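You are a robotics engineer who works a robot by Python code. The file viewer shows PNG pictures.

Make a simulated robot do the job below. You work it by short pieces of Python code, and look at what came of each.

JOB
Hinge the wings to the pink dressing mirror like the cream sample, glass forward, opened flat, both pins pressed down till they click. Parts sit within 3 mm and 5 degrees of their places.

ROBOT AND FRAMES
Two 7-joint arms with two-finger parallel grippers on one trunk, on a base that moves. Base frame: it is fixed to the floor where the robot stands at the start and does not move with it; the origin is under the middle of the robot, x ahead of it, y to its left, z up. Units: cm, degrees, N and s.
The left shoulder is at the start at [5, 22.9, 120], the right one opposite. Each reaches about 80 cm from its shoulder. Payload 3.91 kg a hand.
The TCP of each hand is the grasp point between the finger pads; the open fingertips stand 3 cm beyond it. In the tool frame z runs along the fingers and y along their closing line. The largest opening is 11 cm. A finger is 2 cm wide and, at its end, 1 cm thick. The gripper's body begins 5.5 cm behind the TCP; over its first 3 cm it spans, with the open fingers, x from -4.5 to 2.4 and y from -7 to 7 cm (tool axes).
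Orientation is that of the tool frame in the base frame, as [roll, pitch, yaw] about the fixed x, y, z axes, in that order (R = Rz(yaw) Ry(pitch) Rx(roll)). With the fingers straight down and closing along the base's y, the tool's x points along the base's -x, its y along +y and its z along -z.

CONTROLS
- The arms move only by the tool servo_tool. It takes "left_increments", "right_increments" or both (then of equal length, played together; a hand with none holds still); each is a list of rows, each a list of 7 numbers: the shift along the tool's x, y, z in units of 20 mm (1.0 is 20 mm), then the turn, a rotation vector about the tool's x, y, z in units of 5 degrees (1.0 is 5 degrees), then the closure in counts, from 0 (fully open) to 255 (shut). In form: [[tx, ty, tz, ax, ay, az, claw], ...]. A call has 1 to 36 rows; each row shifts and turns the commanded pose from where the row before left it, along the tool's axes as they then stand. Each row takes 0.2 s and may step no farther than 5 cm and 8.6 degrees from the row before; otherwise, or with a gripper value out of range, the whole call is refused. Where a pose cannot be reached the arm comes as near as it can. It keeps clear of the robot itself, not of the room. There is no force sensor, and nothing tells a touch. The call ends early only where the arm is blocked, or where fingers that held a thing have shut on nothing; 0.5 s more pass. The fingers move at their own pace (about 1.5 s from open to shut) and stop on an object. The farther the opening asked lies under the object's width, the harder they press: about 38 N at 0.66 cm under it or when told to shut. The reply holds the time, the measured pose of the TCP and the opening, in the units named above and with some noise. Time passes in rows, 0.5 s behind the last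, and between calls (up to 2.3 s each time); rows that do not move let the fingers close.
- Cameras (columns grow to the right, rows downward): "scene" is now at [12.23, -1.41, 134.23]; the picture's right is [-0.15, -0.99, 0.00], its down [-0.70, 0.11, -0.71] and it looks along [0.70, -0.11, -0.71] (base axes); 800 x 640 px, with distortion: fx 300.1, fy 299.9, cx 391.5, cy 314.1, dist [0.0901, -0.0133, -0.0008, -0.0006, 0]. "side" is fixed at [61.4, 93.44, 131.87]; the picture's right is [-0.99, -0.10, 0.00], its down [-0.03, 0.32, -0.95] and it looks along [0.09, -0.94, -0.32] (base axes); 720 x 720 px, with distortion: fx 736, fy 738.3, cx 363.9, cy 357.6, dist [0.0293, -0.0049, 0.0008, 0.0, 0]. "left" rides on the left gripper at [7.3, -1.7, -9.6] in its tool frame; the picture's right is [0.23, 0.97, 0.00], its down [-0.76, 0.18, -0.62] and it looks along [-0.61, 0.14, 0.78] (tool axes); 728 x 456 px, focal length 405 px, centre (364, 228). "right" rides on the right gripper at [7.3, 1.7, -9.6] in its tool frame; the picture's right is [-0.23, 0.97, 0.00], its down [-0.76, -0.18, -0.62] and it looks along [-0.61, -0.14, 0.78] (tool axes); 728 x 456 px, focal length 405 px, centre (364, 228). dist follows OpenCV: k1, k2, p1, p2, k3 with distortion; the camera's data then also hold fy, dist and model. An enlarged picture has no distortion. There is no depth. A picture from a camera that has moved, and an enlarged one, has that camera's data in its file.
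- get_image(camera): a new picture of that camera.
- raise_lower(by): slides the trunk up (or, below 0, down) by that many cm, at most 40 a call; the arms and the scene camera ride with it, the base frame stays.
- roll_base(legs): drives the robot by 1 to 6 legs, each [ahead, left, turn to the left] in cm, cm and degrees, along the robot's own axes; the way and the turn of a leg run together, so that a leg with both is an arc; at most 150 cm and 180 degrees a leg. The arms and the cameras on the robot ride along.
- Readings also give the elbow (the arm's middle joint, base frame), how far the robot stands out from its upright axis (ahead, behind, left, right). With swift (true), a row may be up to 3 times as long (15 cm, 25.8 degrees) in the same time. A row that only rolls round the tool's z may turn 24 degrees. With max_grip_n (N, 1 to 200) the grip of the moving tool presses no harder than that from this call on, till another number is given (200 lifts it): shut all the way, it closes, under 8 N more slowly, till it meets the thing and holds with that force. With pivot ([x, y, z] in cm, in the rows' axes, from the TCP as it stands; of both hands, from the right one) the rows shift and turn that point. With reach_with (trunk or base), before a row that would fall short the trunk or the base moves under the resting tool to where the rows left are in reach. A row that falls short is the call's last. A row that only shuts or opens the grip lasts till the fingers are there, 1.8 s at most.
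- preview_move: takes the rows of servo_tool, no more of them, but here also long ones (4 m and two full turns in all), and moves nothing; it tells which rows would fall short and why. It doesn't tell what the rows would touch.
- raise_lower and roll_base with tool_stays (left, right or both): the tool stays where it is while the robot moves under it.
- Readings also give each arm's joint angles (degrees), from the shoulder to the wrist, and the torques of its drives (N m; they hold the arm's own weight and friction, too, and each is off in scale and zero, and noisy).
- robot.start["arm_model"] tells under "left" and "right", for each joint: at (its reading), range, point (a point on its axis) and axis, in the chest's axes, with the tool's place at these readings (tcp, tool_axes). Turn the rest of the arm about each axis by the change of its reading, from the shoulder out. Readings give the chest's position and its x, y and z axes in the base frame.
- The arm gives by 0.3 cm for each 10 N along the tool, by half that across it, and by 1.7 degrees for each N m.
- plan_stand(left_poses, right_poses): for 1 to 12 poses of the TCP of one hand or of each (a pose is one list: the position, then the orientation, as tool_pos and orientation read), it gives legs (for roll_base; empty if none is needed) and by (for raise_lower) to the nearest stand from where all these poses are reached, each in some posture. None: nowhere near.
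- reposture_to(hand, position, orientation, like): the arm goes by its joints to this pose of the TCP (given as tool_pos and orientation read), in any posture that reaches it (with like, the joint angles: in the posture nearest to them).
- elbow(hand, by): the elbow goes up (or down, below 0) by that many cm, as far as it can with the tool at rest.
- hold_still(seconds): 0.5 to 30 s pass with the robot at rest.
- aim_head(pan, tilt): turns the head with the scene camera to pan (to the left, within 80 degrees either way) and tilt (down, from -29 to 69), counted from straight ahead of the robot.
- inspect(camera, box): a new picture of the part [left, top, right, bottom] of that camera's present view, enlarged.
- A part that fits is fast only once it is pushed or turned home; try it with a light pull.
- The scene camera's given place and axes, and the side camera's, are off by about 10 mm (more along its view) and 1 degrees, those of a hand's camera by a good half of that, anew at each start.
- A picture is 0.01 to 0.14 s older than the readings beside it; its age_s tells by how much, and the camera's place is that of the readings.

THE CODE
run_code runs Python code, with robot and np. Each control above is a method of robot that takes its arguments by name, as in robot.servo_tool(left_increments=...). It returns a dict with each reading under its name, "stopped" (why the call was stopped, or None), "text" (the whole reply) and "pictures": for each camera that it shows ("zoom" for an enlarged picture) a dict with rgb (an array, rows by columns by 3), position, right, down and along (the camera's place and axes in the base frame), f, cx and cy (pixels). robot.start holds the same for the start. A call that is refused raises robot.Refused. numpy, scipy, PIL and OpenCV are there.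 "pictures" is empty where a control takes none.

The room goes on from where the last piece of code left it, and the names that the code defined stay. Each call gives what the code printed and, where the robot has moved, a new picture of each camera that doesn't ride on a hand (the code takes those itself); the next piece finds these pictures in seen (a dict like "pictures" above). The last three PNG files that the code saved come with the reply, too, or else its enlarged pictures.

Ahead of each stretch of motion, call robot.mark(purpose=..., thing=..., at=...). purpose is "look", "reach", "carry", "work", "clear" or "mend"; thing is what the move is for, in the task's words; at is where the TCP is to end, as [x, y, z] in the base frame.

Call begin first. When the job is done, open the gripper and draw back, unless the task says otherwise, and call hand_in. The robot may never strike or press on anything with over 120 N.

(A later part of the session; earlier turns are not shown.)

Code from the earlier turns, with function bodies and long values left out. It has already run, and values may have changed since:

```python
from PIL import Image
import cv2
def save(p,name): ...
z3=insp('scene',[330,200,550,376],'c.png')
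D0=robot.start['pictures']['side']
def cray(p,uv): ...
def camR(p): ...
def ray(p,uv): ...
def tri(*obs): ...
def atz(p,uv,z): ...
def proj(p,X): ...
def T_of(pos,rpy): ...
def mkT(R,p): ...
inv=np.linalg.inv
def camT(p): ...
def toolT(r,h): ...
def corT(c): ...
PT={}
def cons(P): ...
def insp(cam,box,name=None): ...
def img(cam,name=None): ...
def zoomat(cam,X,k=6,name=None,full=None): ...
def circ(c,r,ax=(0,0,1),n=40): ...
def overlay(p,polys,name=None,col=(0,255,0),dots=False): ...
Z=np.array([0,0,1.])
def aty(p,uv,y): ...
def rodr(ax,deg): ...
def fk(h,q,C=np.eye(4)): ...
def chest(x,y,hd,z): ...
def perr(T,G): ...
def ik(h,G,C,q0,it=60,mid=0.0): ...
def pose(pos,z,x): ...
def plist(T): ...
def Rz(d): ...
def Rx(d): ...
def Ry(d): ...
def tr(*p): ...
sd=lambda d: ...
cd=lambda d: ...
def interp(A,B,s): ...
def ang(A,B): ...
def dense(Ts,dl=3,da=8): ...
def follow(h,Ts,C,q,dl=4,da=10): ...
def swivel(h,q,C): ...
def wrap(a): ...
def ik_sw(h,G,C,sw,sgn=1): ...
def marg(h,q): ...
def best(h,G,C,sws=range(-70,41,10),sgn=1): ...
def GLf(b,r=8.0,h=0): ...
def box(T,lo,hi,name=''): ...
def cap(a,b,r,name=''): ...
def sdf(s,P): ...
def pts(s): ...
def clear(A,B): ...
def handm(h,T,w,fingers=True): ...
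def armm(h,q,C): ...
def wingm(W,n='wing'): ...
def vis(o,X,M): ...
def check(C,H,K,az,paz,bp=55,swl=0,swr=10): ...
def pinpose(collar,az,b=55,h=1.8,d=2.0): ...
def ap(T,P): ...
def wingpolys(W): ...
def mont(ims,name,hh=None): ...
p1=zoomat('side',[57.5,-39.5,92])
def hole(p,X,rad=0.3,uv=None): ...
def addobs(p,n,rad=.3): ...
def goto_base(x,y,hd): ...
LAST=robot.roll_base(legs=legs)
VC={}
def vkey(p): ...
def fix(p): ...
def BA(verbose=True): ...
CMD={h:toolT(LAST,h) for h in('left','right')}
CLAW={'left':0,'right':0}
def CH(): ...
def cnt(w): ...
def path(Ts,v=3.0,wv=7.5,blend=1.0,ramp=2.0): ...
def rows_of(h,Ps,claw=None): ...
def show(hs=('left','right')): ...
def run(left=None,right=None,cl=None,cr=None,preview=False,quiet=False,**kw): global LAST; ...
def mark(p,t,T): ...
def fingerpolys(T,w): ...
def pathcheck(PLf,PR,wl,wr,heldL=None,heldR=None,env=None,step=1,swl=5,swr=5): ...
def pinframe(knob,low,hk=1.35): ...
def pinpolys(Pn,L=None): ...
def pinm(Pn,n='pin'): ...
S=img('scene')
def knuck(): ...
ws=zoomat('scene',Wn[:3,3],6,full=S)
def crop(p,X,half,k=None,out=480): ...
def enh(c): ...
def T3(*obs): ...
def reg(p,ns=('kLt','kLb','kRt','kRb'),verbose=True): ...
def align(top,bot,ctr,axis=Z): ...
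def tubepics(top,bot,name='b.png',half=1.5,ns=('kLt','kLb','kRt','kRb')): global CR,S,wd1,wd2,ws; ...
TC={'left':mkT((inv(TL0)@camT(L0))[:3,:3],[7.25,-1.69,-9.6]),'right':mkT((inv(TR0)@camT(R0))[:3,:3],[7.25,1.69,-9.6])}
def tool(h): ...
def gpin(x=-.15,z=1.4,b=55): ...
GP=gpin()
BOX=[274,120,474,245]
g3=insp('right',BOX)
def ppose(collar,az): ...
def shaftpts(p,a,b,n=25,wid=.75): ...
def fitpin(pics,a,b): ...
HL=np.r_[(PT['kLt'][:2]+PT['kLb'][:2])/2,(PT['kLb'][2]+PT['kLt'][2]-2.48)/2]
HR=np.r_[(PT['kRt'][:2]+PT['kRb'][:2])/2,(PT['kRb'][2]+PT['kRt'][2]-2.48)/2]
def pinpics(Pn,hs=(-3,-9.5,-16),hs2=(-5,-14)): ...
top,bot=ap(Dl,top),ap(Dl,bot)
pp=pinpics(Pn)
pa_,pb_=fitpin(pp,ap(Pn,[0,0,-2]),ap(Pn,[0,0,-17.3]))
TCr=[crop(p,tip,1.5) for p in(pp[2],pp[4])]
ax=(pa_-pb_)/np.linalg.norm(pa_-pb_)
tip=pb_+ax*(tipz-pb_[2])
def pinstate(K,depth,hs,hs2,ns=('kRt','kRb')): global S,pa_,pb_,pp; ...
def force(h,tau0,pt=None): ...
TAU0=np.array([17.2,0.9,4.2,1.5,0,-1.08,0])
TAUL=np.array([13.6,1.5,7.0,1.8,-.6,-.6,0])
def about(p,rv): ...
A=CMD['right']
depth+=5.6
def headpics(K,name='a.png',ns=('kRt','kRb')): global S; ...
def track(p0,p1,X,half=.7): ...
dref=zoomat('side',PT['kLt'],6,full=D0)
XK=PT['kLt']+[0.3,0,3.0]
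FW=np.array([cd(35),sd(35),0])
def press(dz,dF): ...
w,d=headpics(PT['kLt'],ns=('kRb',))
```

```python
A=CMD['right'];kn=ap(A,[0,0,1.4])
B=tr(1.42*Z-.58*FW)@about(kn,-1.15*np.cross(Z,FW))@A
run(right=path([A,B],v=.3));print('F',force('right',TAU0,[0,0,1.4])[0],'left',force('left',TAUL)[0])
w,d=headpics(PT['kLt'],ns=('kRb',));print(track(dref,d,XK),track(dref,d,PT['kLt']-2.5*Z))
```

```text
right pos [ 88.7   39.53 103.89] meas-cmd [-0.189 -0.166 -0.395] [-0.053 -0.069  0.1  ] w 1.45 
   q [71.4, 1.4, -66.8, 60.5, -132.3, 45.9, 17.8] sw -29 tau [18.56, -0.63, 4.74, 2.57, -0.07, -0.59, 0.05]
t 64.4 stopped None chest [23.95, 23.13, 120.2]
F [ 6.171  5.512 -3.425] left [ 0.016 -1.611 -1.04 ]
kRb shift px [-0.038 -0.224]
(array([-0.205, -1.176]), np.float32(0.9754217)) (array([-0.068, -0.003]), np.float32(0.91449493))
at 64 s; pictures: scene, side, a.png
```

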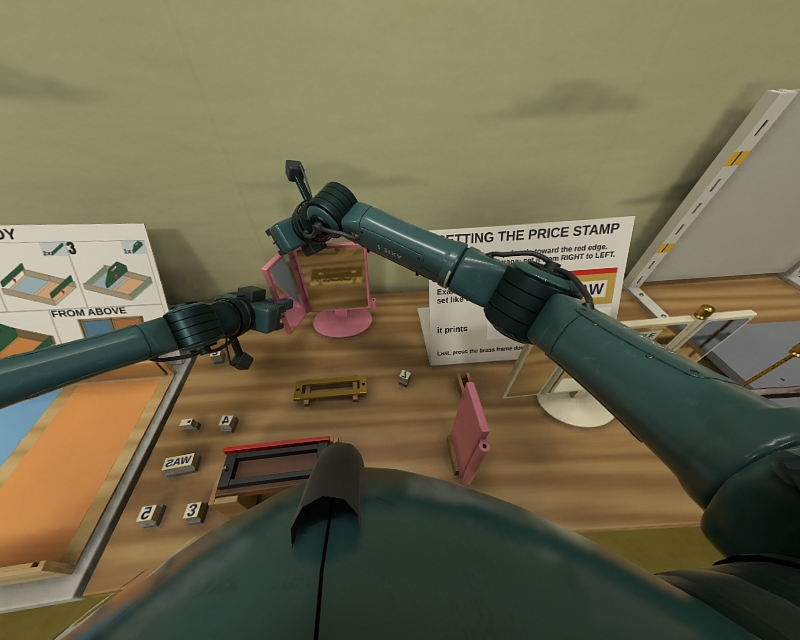

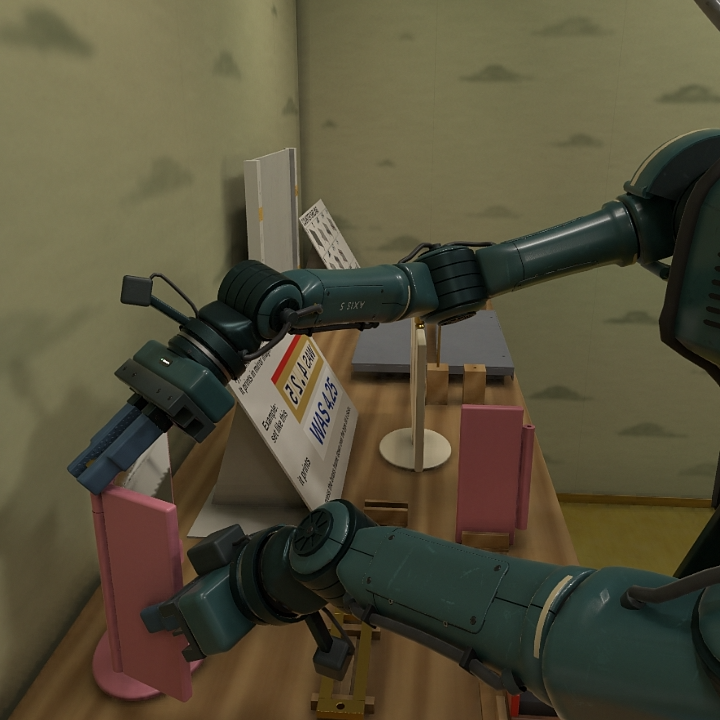

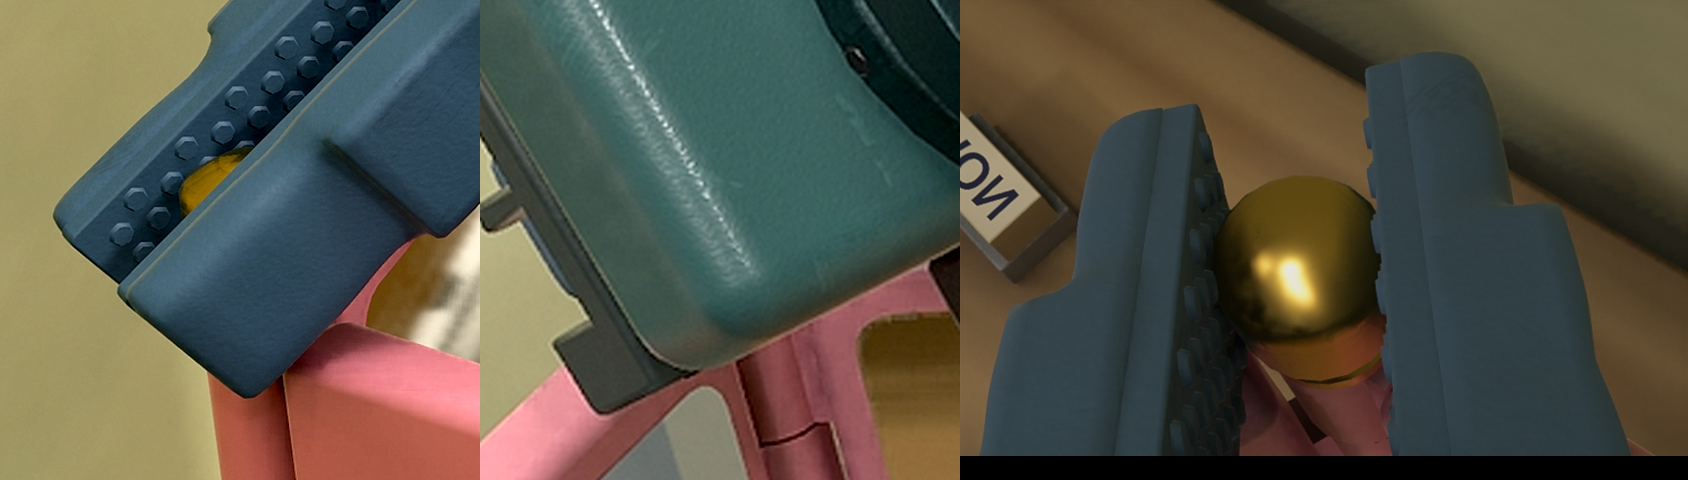

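```python
A=CMD['right'];kn=ap(A,[0,0,1.4])
B=tr(.25*Z+.17*np.array([cd(42),sd(42),0]))@A
run(right=path([A,B],v=.15));print('F',force('right',TAU0,[0,0,1.4])[0],'left',force('left',TAUL)[0])
w,d=headpics(PT['kLt'],ns=('kRb',));print(track(dref,d,XK),track(dref,d,PT['kLt']-2.5*Z))
```

```text
right pos [ 88.9   39.63 104.01] meas-cmd [-0.115 -0.18  -0.525] [-0.376  0.173  0.118] w 1.45 
   q [71.8, 1.1, -66.7, 59.7, -131.8, 46.3, 17.3] sw -29 tau [22.41, -1.98, 6.71, 3.06, -0.28, -1.91, -0.02]
t 65.5 stopped None chest [23.99, 23.1, 120.2]
F [ 2.042  1.596 -7.84 ] left [-0.107 -1.736  1.867]
kRb shift px [ 0.851 -0.098]
(array([-0.089, -1.042]), np.float32(0.97933936)) (array([ 0.014, -1.575]), np.float32(0.82767373))
at 66 s; pictures: scene, side, a.png
```

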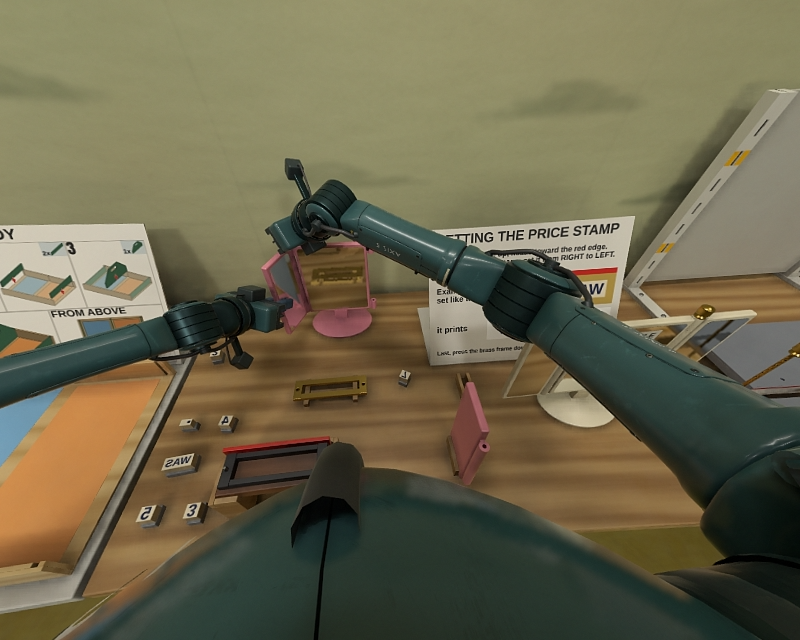

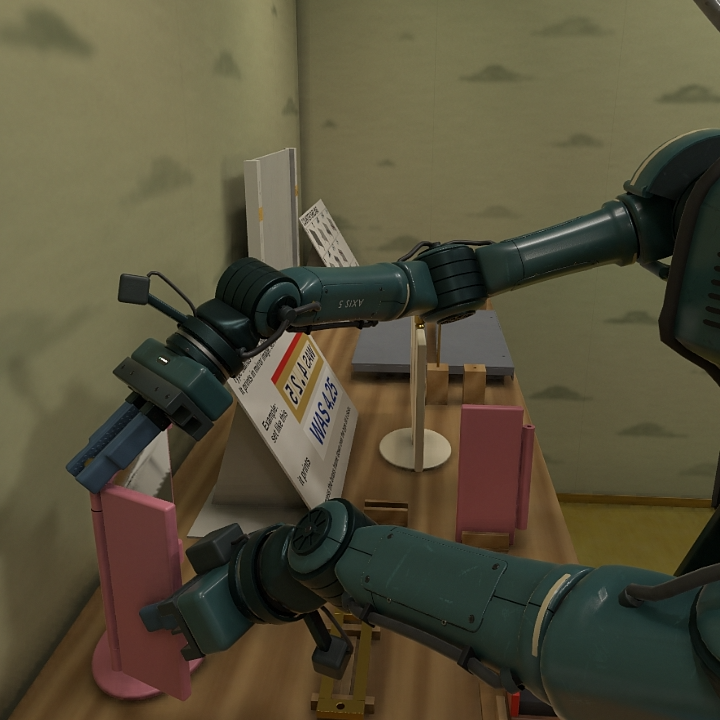

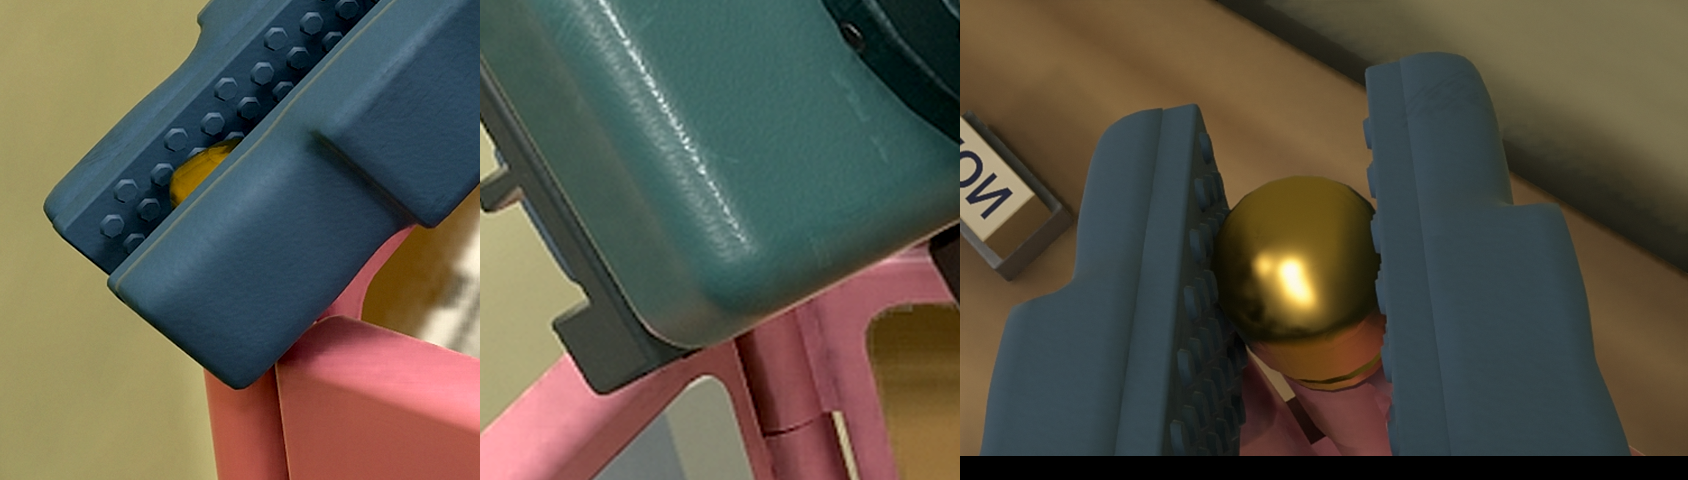

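```python
A=CMD['right'];kn=ap(A,[0,0,1.4])
B=tr(-.65*Z+.18*FW)@about(kn,.4*np.cross(Z,FW))@A
run(right=path([A,B],v=.25),quiet=True);print('F',force('right',TAU0,[0,0,1.4])[0])
C_=tr(0,0,3)@B@tr(0,0,-5)
mark('clear','first pin',C_)
run(right=[B]+path([B,C_],v=2.0),cr=cnt(3.4));show(('left',))
w,d=headpics(PT['kLt'])
mont([overlay(enh(crop(d,PT['kLt']+.5*Z,2)),pinpolys(tr(PT['kLt']))[:1],dots=True),enh(crop(w,PT['kLt']+.5*Z,2))['rgb'],enh(crop(z3,[63.9,-8.8,102.3],2))['rgb']],'a.png')
```

```text
F [-1.686 -2.788  5.115]
right pos [ 85.97  36.92 109.82] meas-cmd [-0.322 -0.108  0.03 ] [-0.046 -0.337  0.137] w 3.45 
   q [74.3, 8.5, -64.5, 75.1, -131.3, 55.7, 22.8] sw -28 tau [16.59, -0.03, 5.2, 1.0, -0.05, -0.75, -0.02]
t 69.0 stopped None chest [24.0, 23.1, 120.2]
left pos [82.02 43.6  92.44] meas-cmd [-0.191  0.065  0.045] [-0.066  0.158 -0.199] w 1.18 
   q [67.3, 46.4, -91.4, 94.9, -156.5, 26.5, -121.2] sw 1 tau [14.23, 1.35, 6.91, 1.97, -0.57, -0.64, 0.04]
t 69.0 stopped None chest [24.0, 23.1, 120.2]
kRt shift px [-0.511  0.439]
kRb shift px [-0.488 -0.138]
at 69 s; pictures: scene, side, a.png
```

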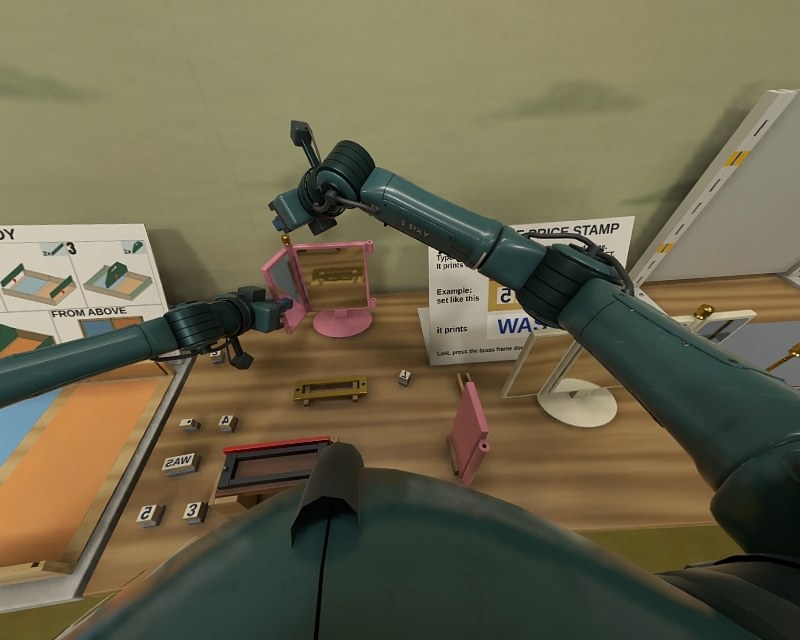

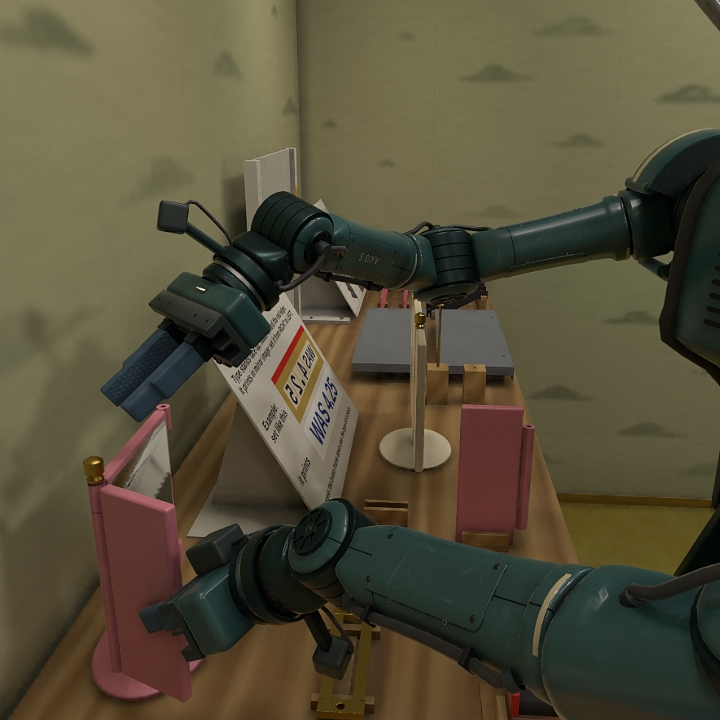

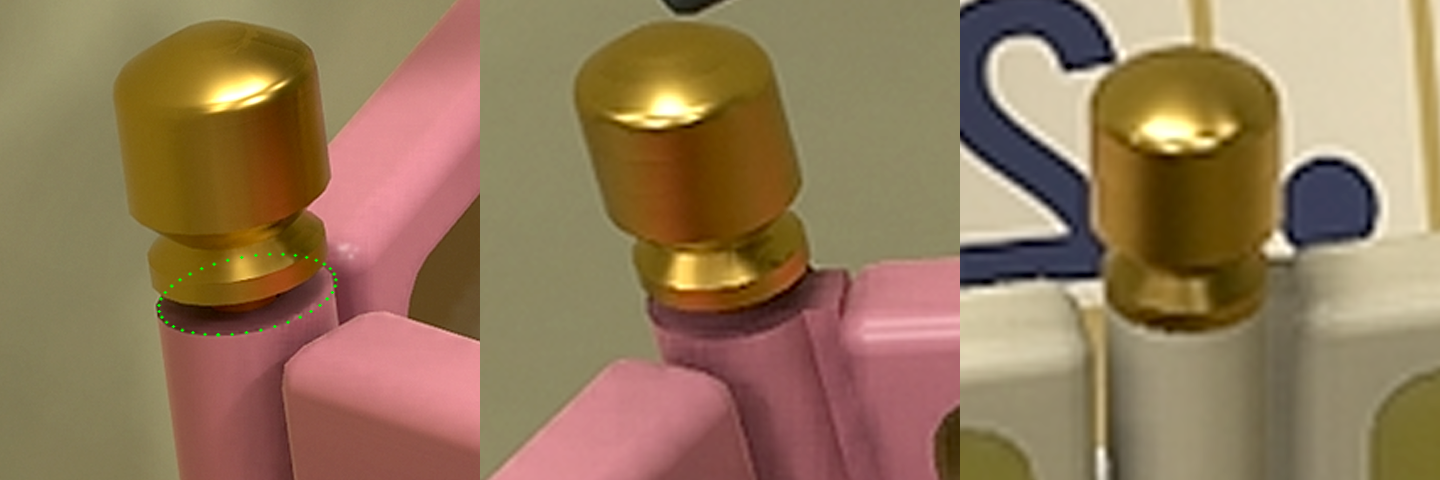

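```python
import glob,os
fs=sorted(glob.glob('*_zoom.png'),key=lambda s:int(s.split('_')[0]))[-22:]
sq=[(f,np.array(Image.open(f).convert('RGB'))) for f in fs];sq=[(f,i) for f,i in sq if i.shape[:2]==(720,720)];print([f for f,_ in sq])
ims=[]
for f,i in sq[-5:]:
    q=dict(d);q['rgb']=i
    ims.append(overlay(enh(crop(q,PT['kLt']-0.2*Z,3.2,out=800)),pinpolys(tr(PT['kLt']))[:3]+[circ(PT['kLt']-2.48*Z,.7)],dots=True)[:,230:610])
mont(ims,'a.png')
```

```text
[]
Traceback (most recent call last):
  File "code55", line 9, in <module>
    mont(ims,'a.png')
    ~~~~^^^^^^^^^^^^^
  File "code16", line 8, in mont
    hh=hh or max(i.shape[0] for i in ims)
             ~~~^^^^^^^^^^^^^^^^^^^^^^^^^
ValueError: max() iterable argument is empty
at 69 s; pictures: none, as the robot has not moved
```

```python
K=PT['kLt']
c1=enh(crop(dref,K+(2.0+1.19)*Z,1.2,out=600));c2=enh(crop(d,K+(2.0+.287)*Z,1.2,out=600))
mont([c1['rgb'],c2['rgb'],(c1['rgb']//2+c2['rgb']//2)],'a.png')
tubepics(top,bot,ns=('kRt','kRb'))
sp=zoomat('side',[63.9,-8.8,102.3],6,full=D0);mont([enh(crop(p1,[63.9,-8.8,102.5],2))['rgb'],enh(crop(zoomat('right',K,3),K+.5*Z,2))['rgb']],'c.png')
```

```text
reg [-0.003 -0.024 -0.064 -0.011 -0.    -0.005] [-0.041 -0.285  0.045  0.314]
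at 69 s; pictures: a.png, b.png, c.png
```

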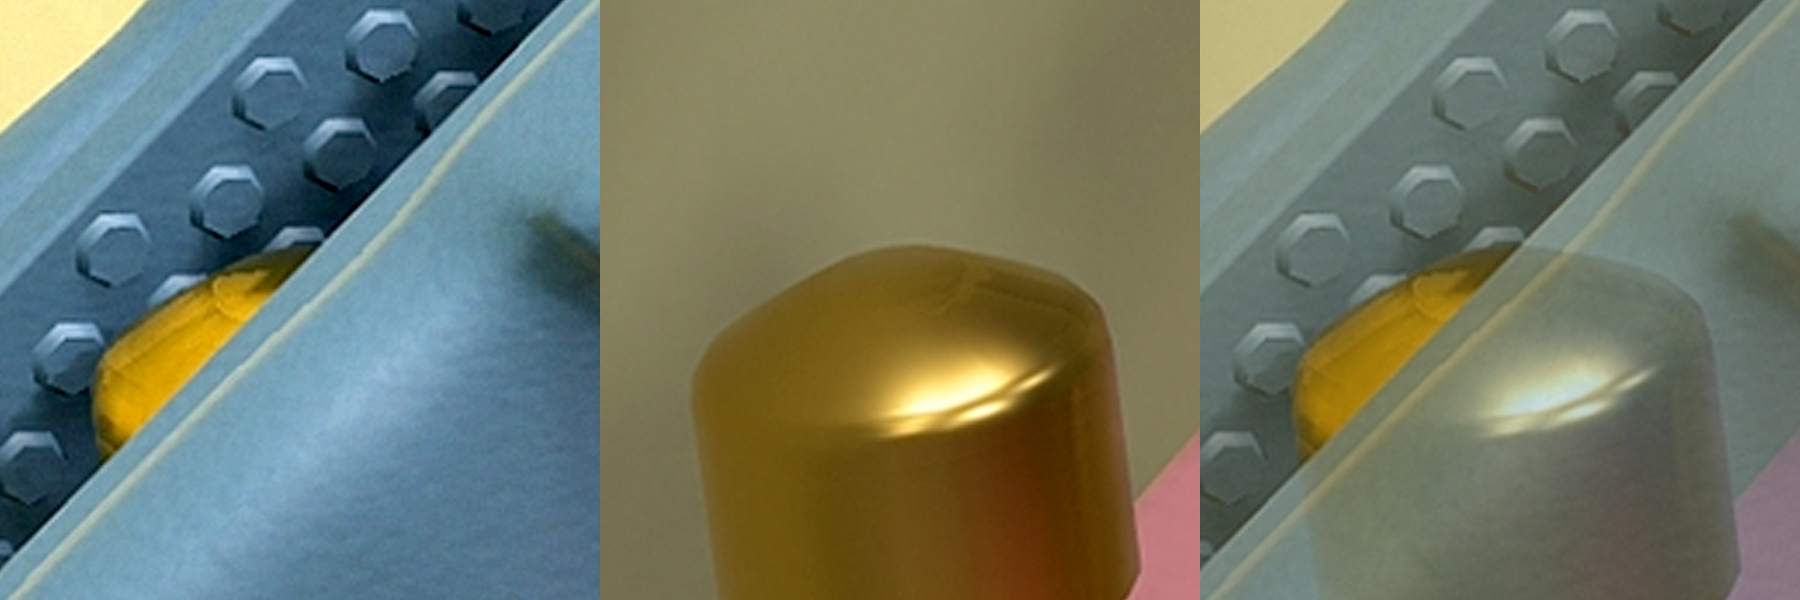

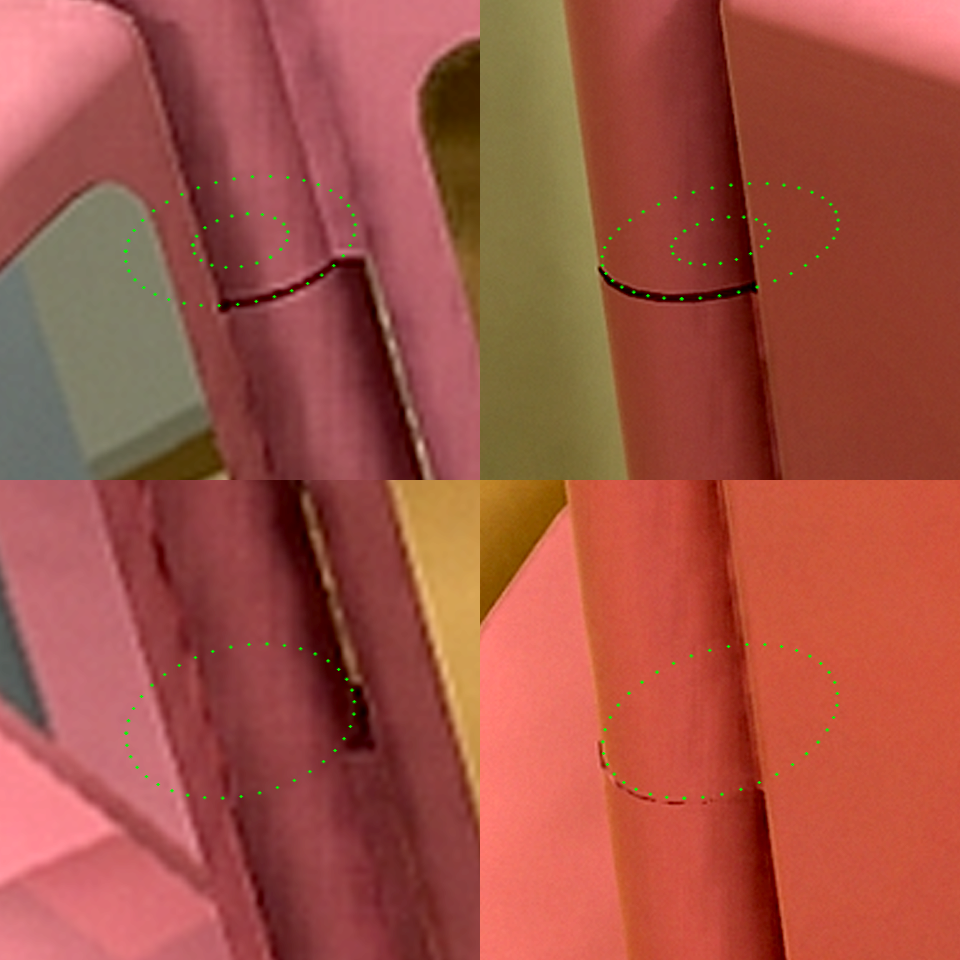

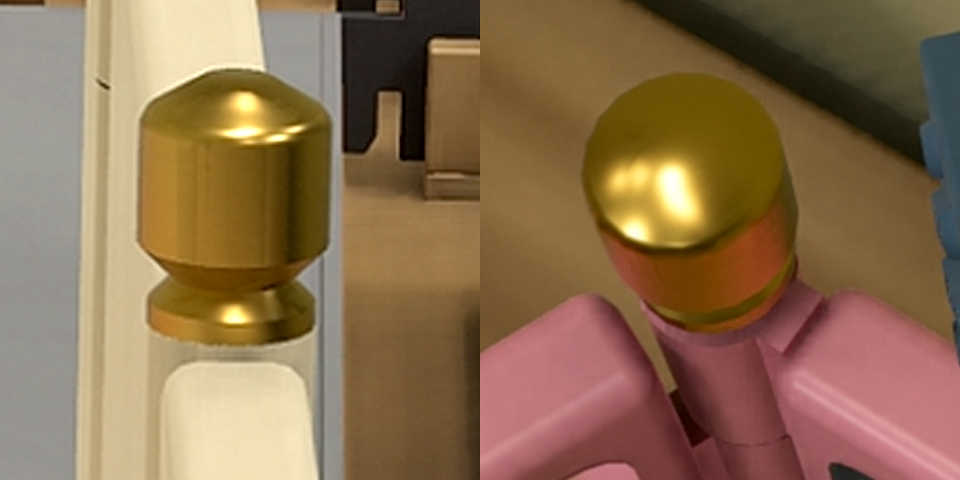

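```python
Tr=tool('right');M=toolT(LAST,'right');print(Tr[:3,3],M[:3,3],CMD['right'][:3,3])
A=CMD['right']=mkT(interp(Tr,M,.5)[:3,:3],(Tr[:3,3]*2+M[:3,3]+[.1,.05,-.05])/3)
GP2=gpin(-.3,1.55);G=mkT(Rz(45),K+[.03,.04,.29])@GP2
mark('mend','first pin',G)
run(right=path([A,tr(0,0,1)@G@tr(0,0,-1.5),G],v=1.5));TAU1=np.array(LAST['right_joint torques'])
def knobring(T,G_): return pinpolys(T@inv(G_))[1:3]
gg=insp('right',BOX);Tr=tool('right')
mont([overlay(gg,knobring(Tr,GP2),dots=True),overlay(g3,knobring(camT(g3)@inv(TC['right']),GP),dots=True),enh(crop(zoomat('side',K,6,full=D0),K+Z,3))['rgb']],'a.png')
```

```text
[ 85.995  36.927 109.901] [ 85.97  36.92 109.82] [ 86.292  37.028 109.79 ]
right pos [ 89.02  39.83 104.42] meas-cmd [ 0.008  0.002 -0.117] [-0.142  0.141  0.2  ] w 3.45 
   q [72.1, 0.7, -66.5, 58.9, -131.3, 46.1, 16.5] sw -29 tau [16.88, -1.47, 3.9, 1.86, -0.11, -0.78, 0.05]
t 70.8 stopped None chest [24.0, 23.09, 120.2]
at 71 s; pictures: scene, side, a.png
```

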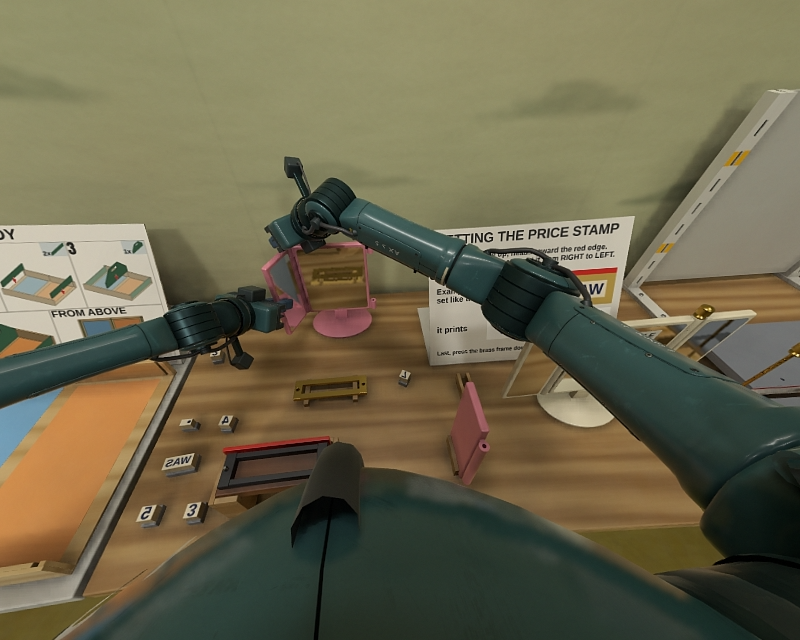

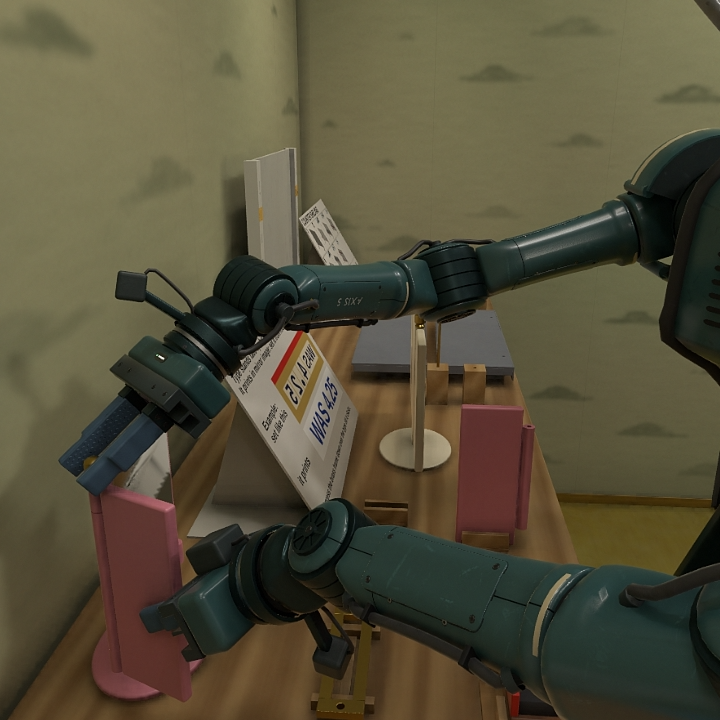

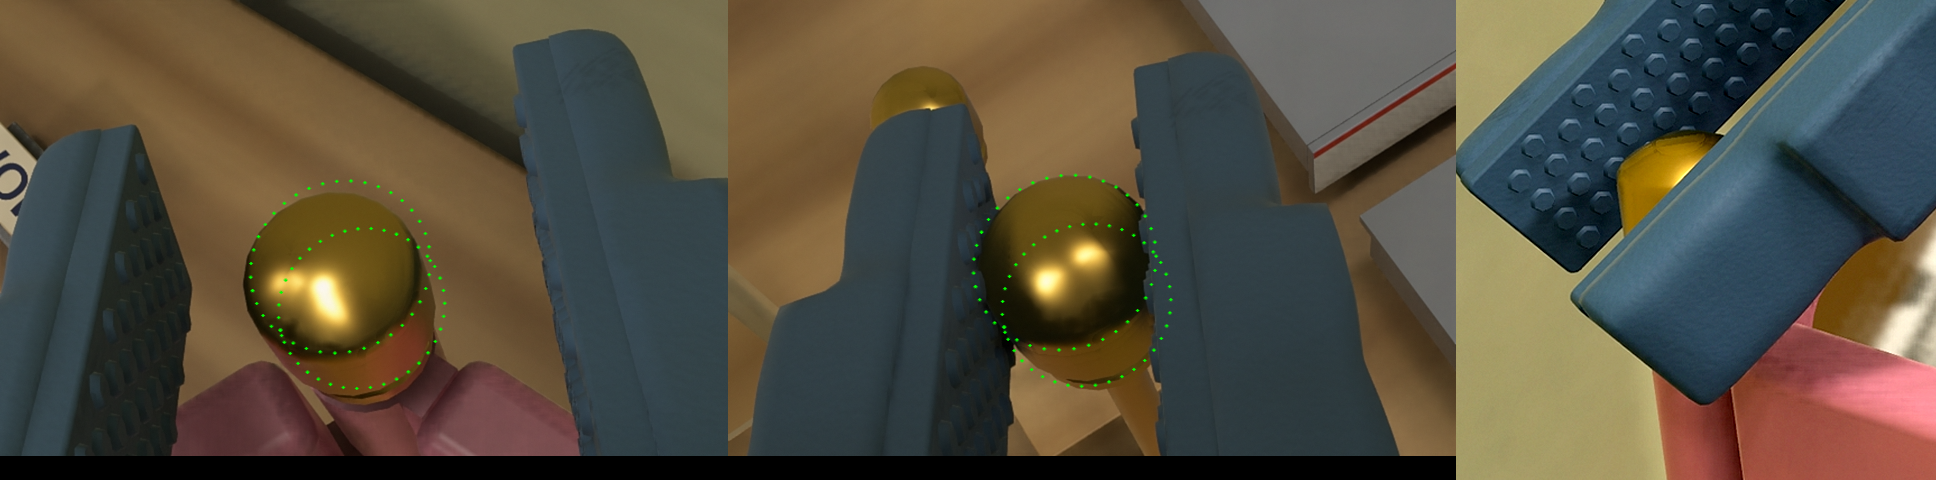

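```python
A=CMD['right'];G=tr(-.07*FW)@A@tr(0,-.11,0)
run(right=path([A,G],v=.1)+[G],cr=[CLAW['right']]*len(path([A,G],v=.1))+[255],max_grip_n=32,quiet=True)
TAU0=np.array([16.9,-0.8,4.1,1.6,-.05,-.92,0.02]);F=lambda:force('right',TAU0,[0,0,1.5])[0]
print('F closed',F());dref=zoomat('side',K,6,full=D0);GAP0=.287;XK=K+[0.3,0,2.3];G0=CMD['right'].copy()
def cmd_for(gap,Fz):
    """command that puts the collar at this gap under an upward load Fz"""
    kn=ap(G0,[0,0,1.5]);return tr((gap-GAP0-.057*Fz)*Z+.017*Fz*FW)@about(kn,.04*Fz*np.cross(Z,FW))@G0
def go(gap,Fz,v=.3,tr_=True):
    run(right=path([CMD['right'],cmd_for(gap,Fz)],v=v),quiet=True)
    if tr_:
        d=zoomat('side',K,6,full=D0);t,c=track(dref,d,XK);print('asked',gap,Fz,'-> gap %.3f fwd %.3f (%.2f)'%(GAP0+t[1],t[0],c),'F',F(),'left',force('left',TAUL)[0]);return d
    print('asked',gap,Fz,'F',F(),LAST['right_tool_pos'])
d=go(1.3,-6)
mont([enh(crop(dref,K+Z,3))['rgb'],enh(crop(d,K+Z,3))['rgb'],np.asarray(insp('right',BOX)['rgb'])],'a.png')
```

```text
F closed [ 0.719  0.543 -0.194]
asked 1.3 -6 -> gap 1.380 fwd -0.048 (0.97) F [ 1.06   0.129 -7.771] left [-1.389 -0.212  1.857]
at 74 s; pictures: scene, side, a.png
```

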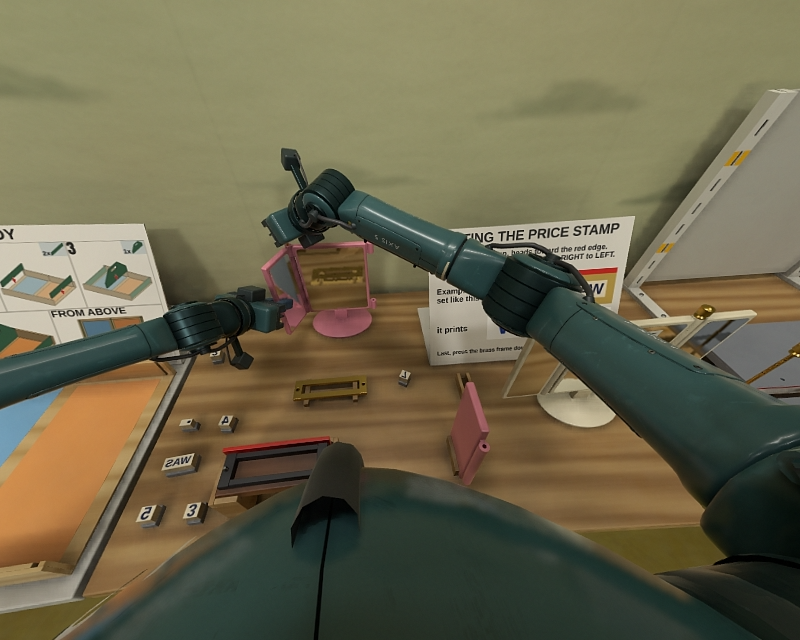

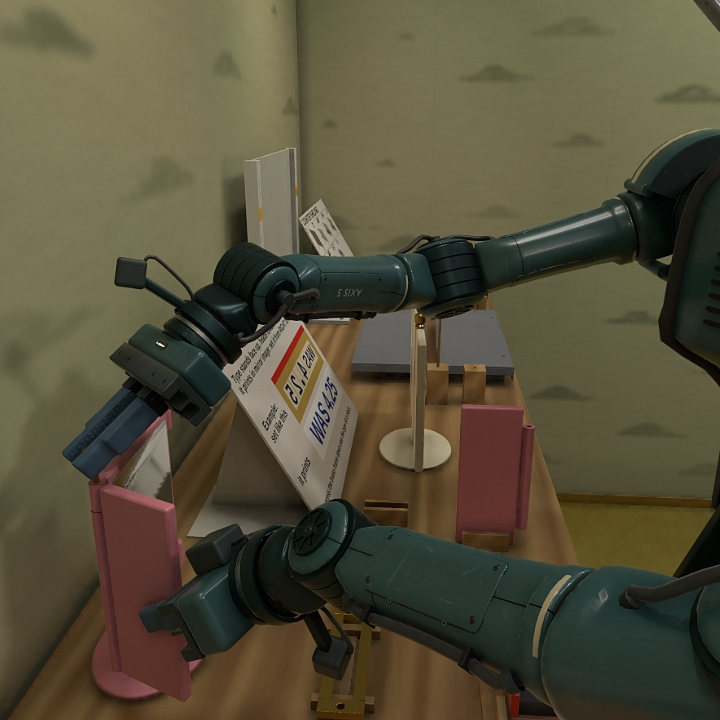

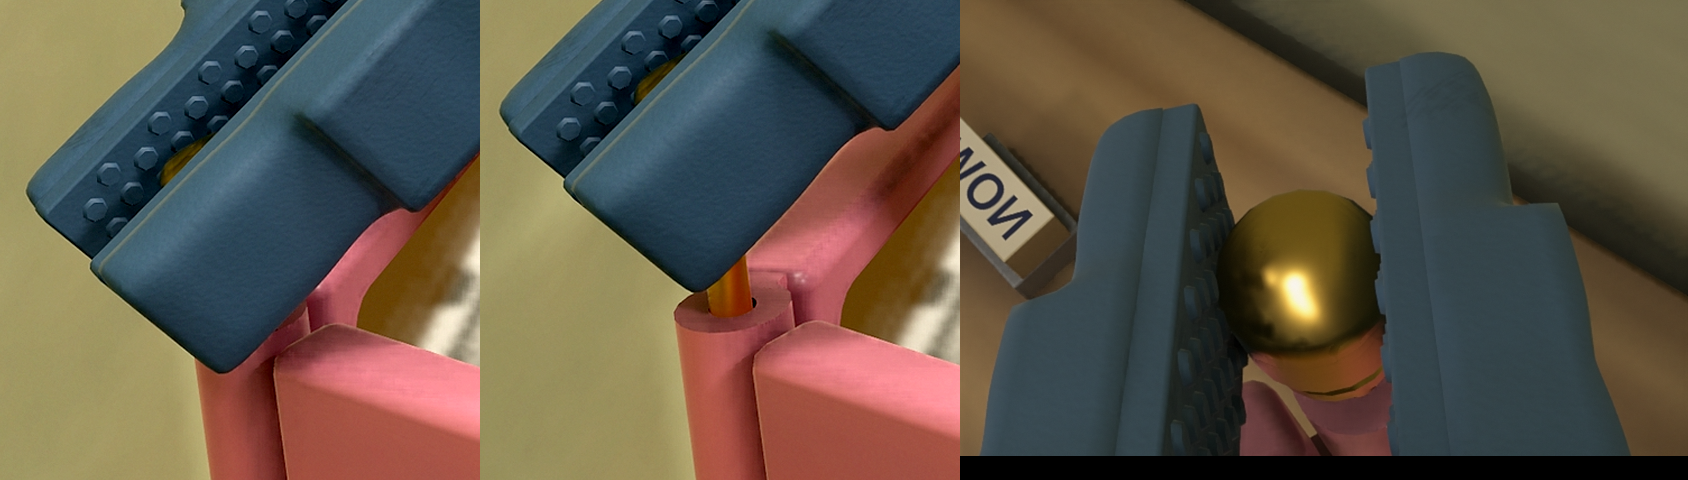

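```python
for g in (8.5,11,13,15):
    go(g,-6,v=.8,tr_=False)
    if F()[2]>-3.5: break
w=pinstate(K,18.4-g,(-4,-9),(-6,))
mont([enh(crop(zoomat('side',K,6,full=D0),K,3))['rgb'],enh(crop(w,K-Z,3))['rgb'],np.asarray(insp('right',BOX)['rgb'])],'a.png')
```

```text
asked 8.5 -6 F [-1.094 -0.655 -7.07 ] [88.8, 39.81, 113.01]
asked 11 -6 F [ 0.694  1.075 -0.594] [88.84, 39.69, 115.8]
scene 25 med res 0.001 width 0.51
side 41 med res 0.001 width 0.53
shaft [-0.034 -0.045  9.5  ] [-0.019  0.014  1.2  ]
kRt shift px [-0.957  0.431]
kRb shift px [-1.277 -0.209]
at 79 s; pictures: scene, side, a.png
```

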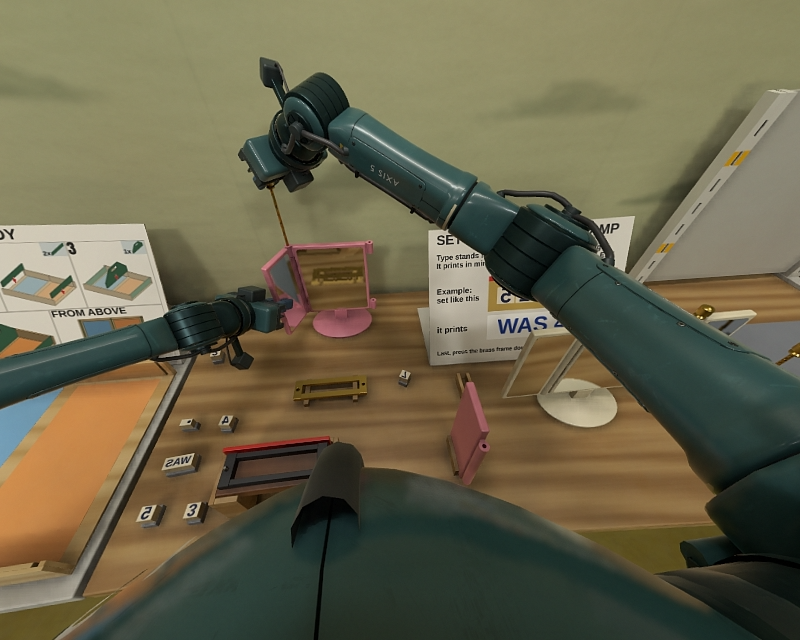

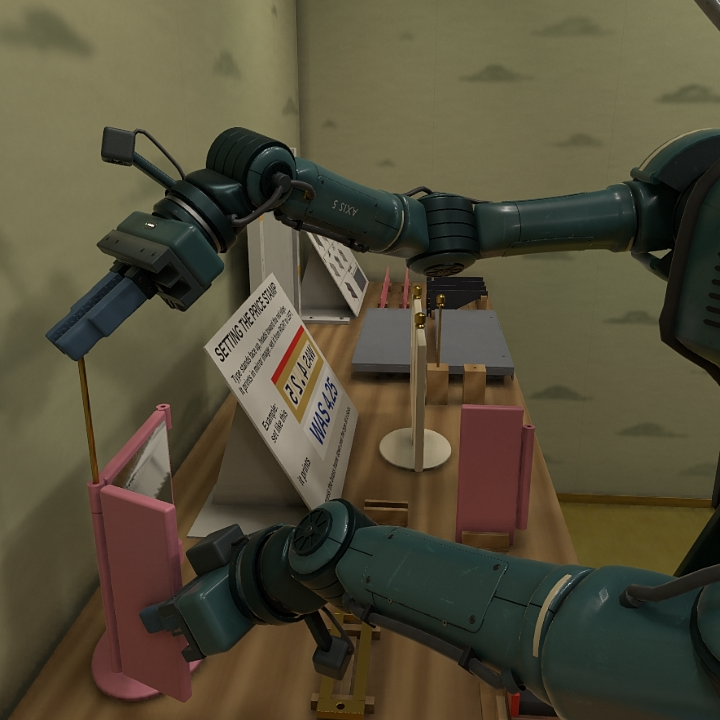

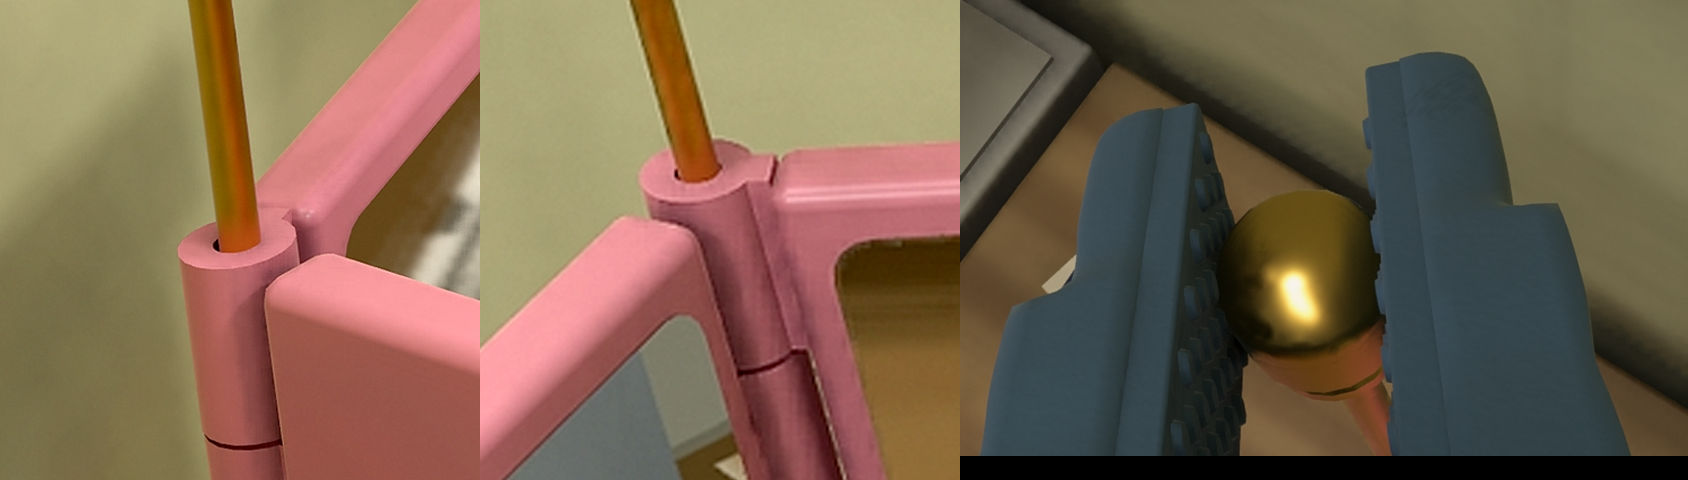

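```python
run(right=path([CMD['right'],cmd_for(12.3,0),cmd_for(19.2,0)],v=1.2));print(F())
def pinfull(K,ns):
    global S,pp,pa_,pb_,ax,TCr,tip
    S=img('scene');VC.setdefault(vkey(S),VC[vkey(ws)]);Pn=tr(K+19.2*Z)
    pp=pinpics(Pn);pa_,pb_=fitpin(pp,K+17*Z,K+1.7*Z);ax=(pa_-pb_)/np.linalg.norm(pa_-pb_)
    Kn=T3((pp[2],hole(pp[2],K)),(pp[4],hole(pp[4],K)));print('hole now',Kn[0]-K,Kn[1],'shaft',pa_-Kn[0],pb_-Kn[0])
    tip=pb_-1.2*ax;TCr=[crop(p,tip,1.5) for p in(pp[2],pp[4])];mont([overlay(enh(c),[circ(tip,.08,n=12)],dots=True) for c in TCr],'a.png');return Kn[0]
Kn=pinfull(K,None);tubepics(top,bot,ns=('kLt','kRt','kRb'))
```

```text
right pos [ 88.95  39.99 123.55] meas-cmd [0.073 0.124 0.1  ] [0.092 0.233 0.127] w 1.47 
   q [92.0, -3.7, -58.7, 51.3, -119.3, 61.2, 11.6] sw -28 tau [17.42, 0.62, 4.03, 1.01, -0.04, -0.98, 0.02]
t 80.7 stopped None chest [23.88, 23.02, 120.2]
[-0.503  0.593 -0.331]
scene 41 med res 0.001 width 0.51
side 36 med res 0.001 width 0.53
hole now [ 0.025  0.037 -0.012] [0.003 0.003] shaft [ 0.055  0.051 17.012] [0.078 0.135 1.712]
reg [ 0.012 -0.027 -0.055 -0.009  0.011 -0.01 ] [ 0.023  0.053 -0.018 -0.335  0.006  0.305]
at 81 s; pictures: scene, side, a.png, b.png
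```

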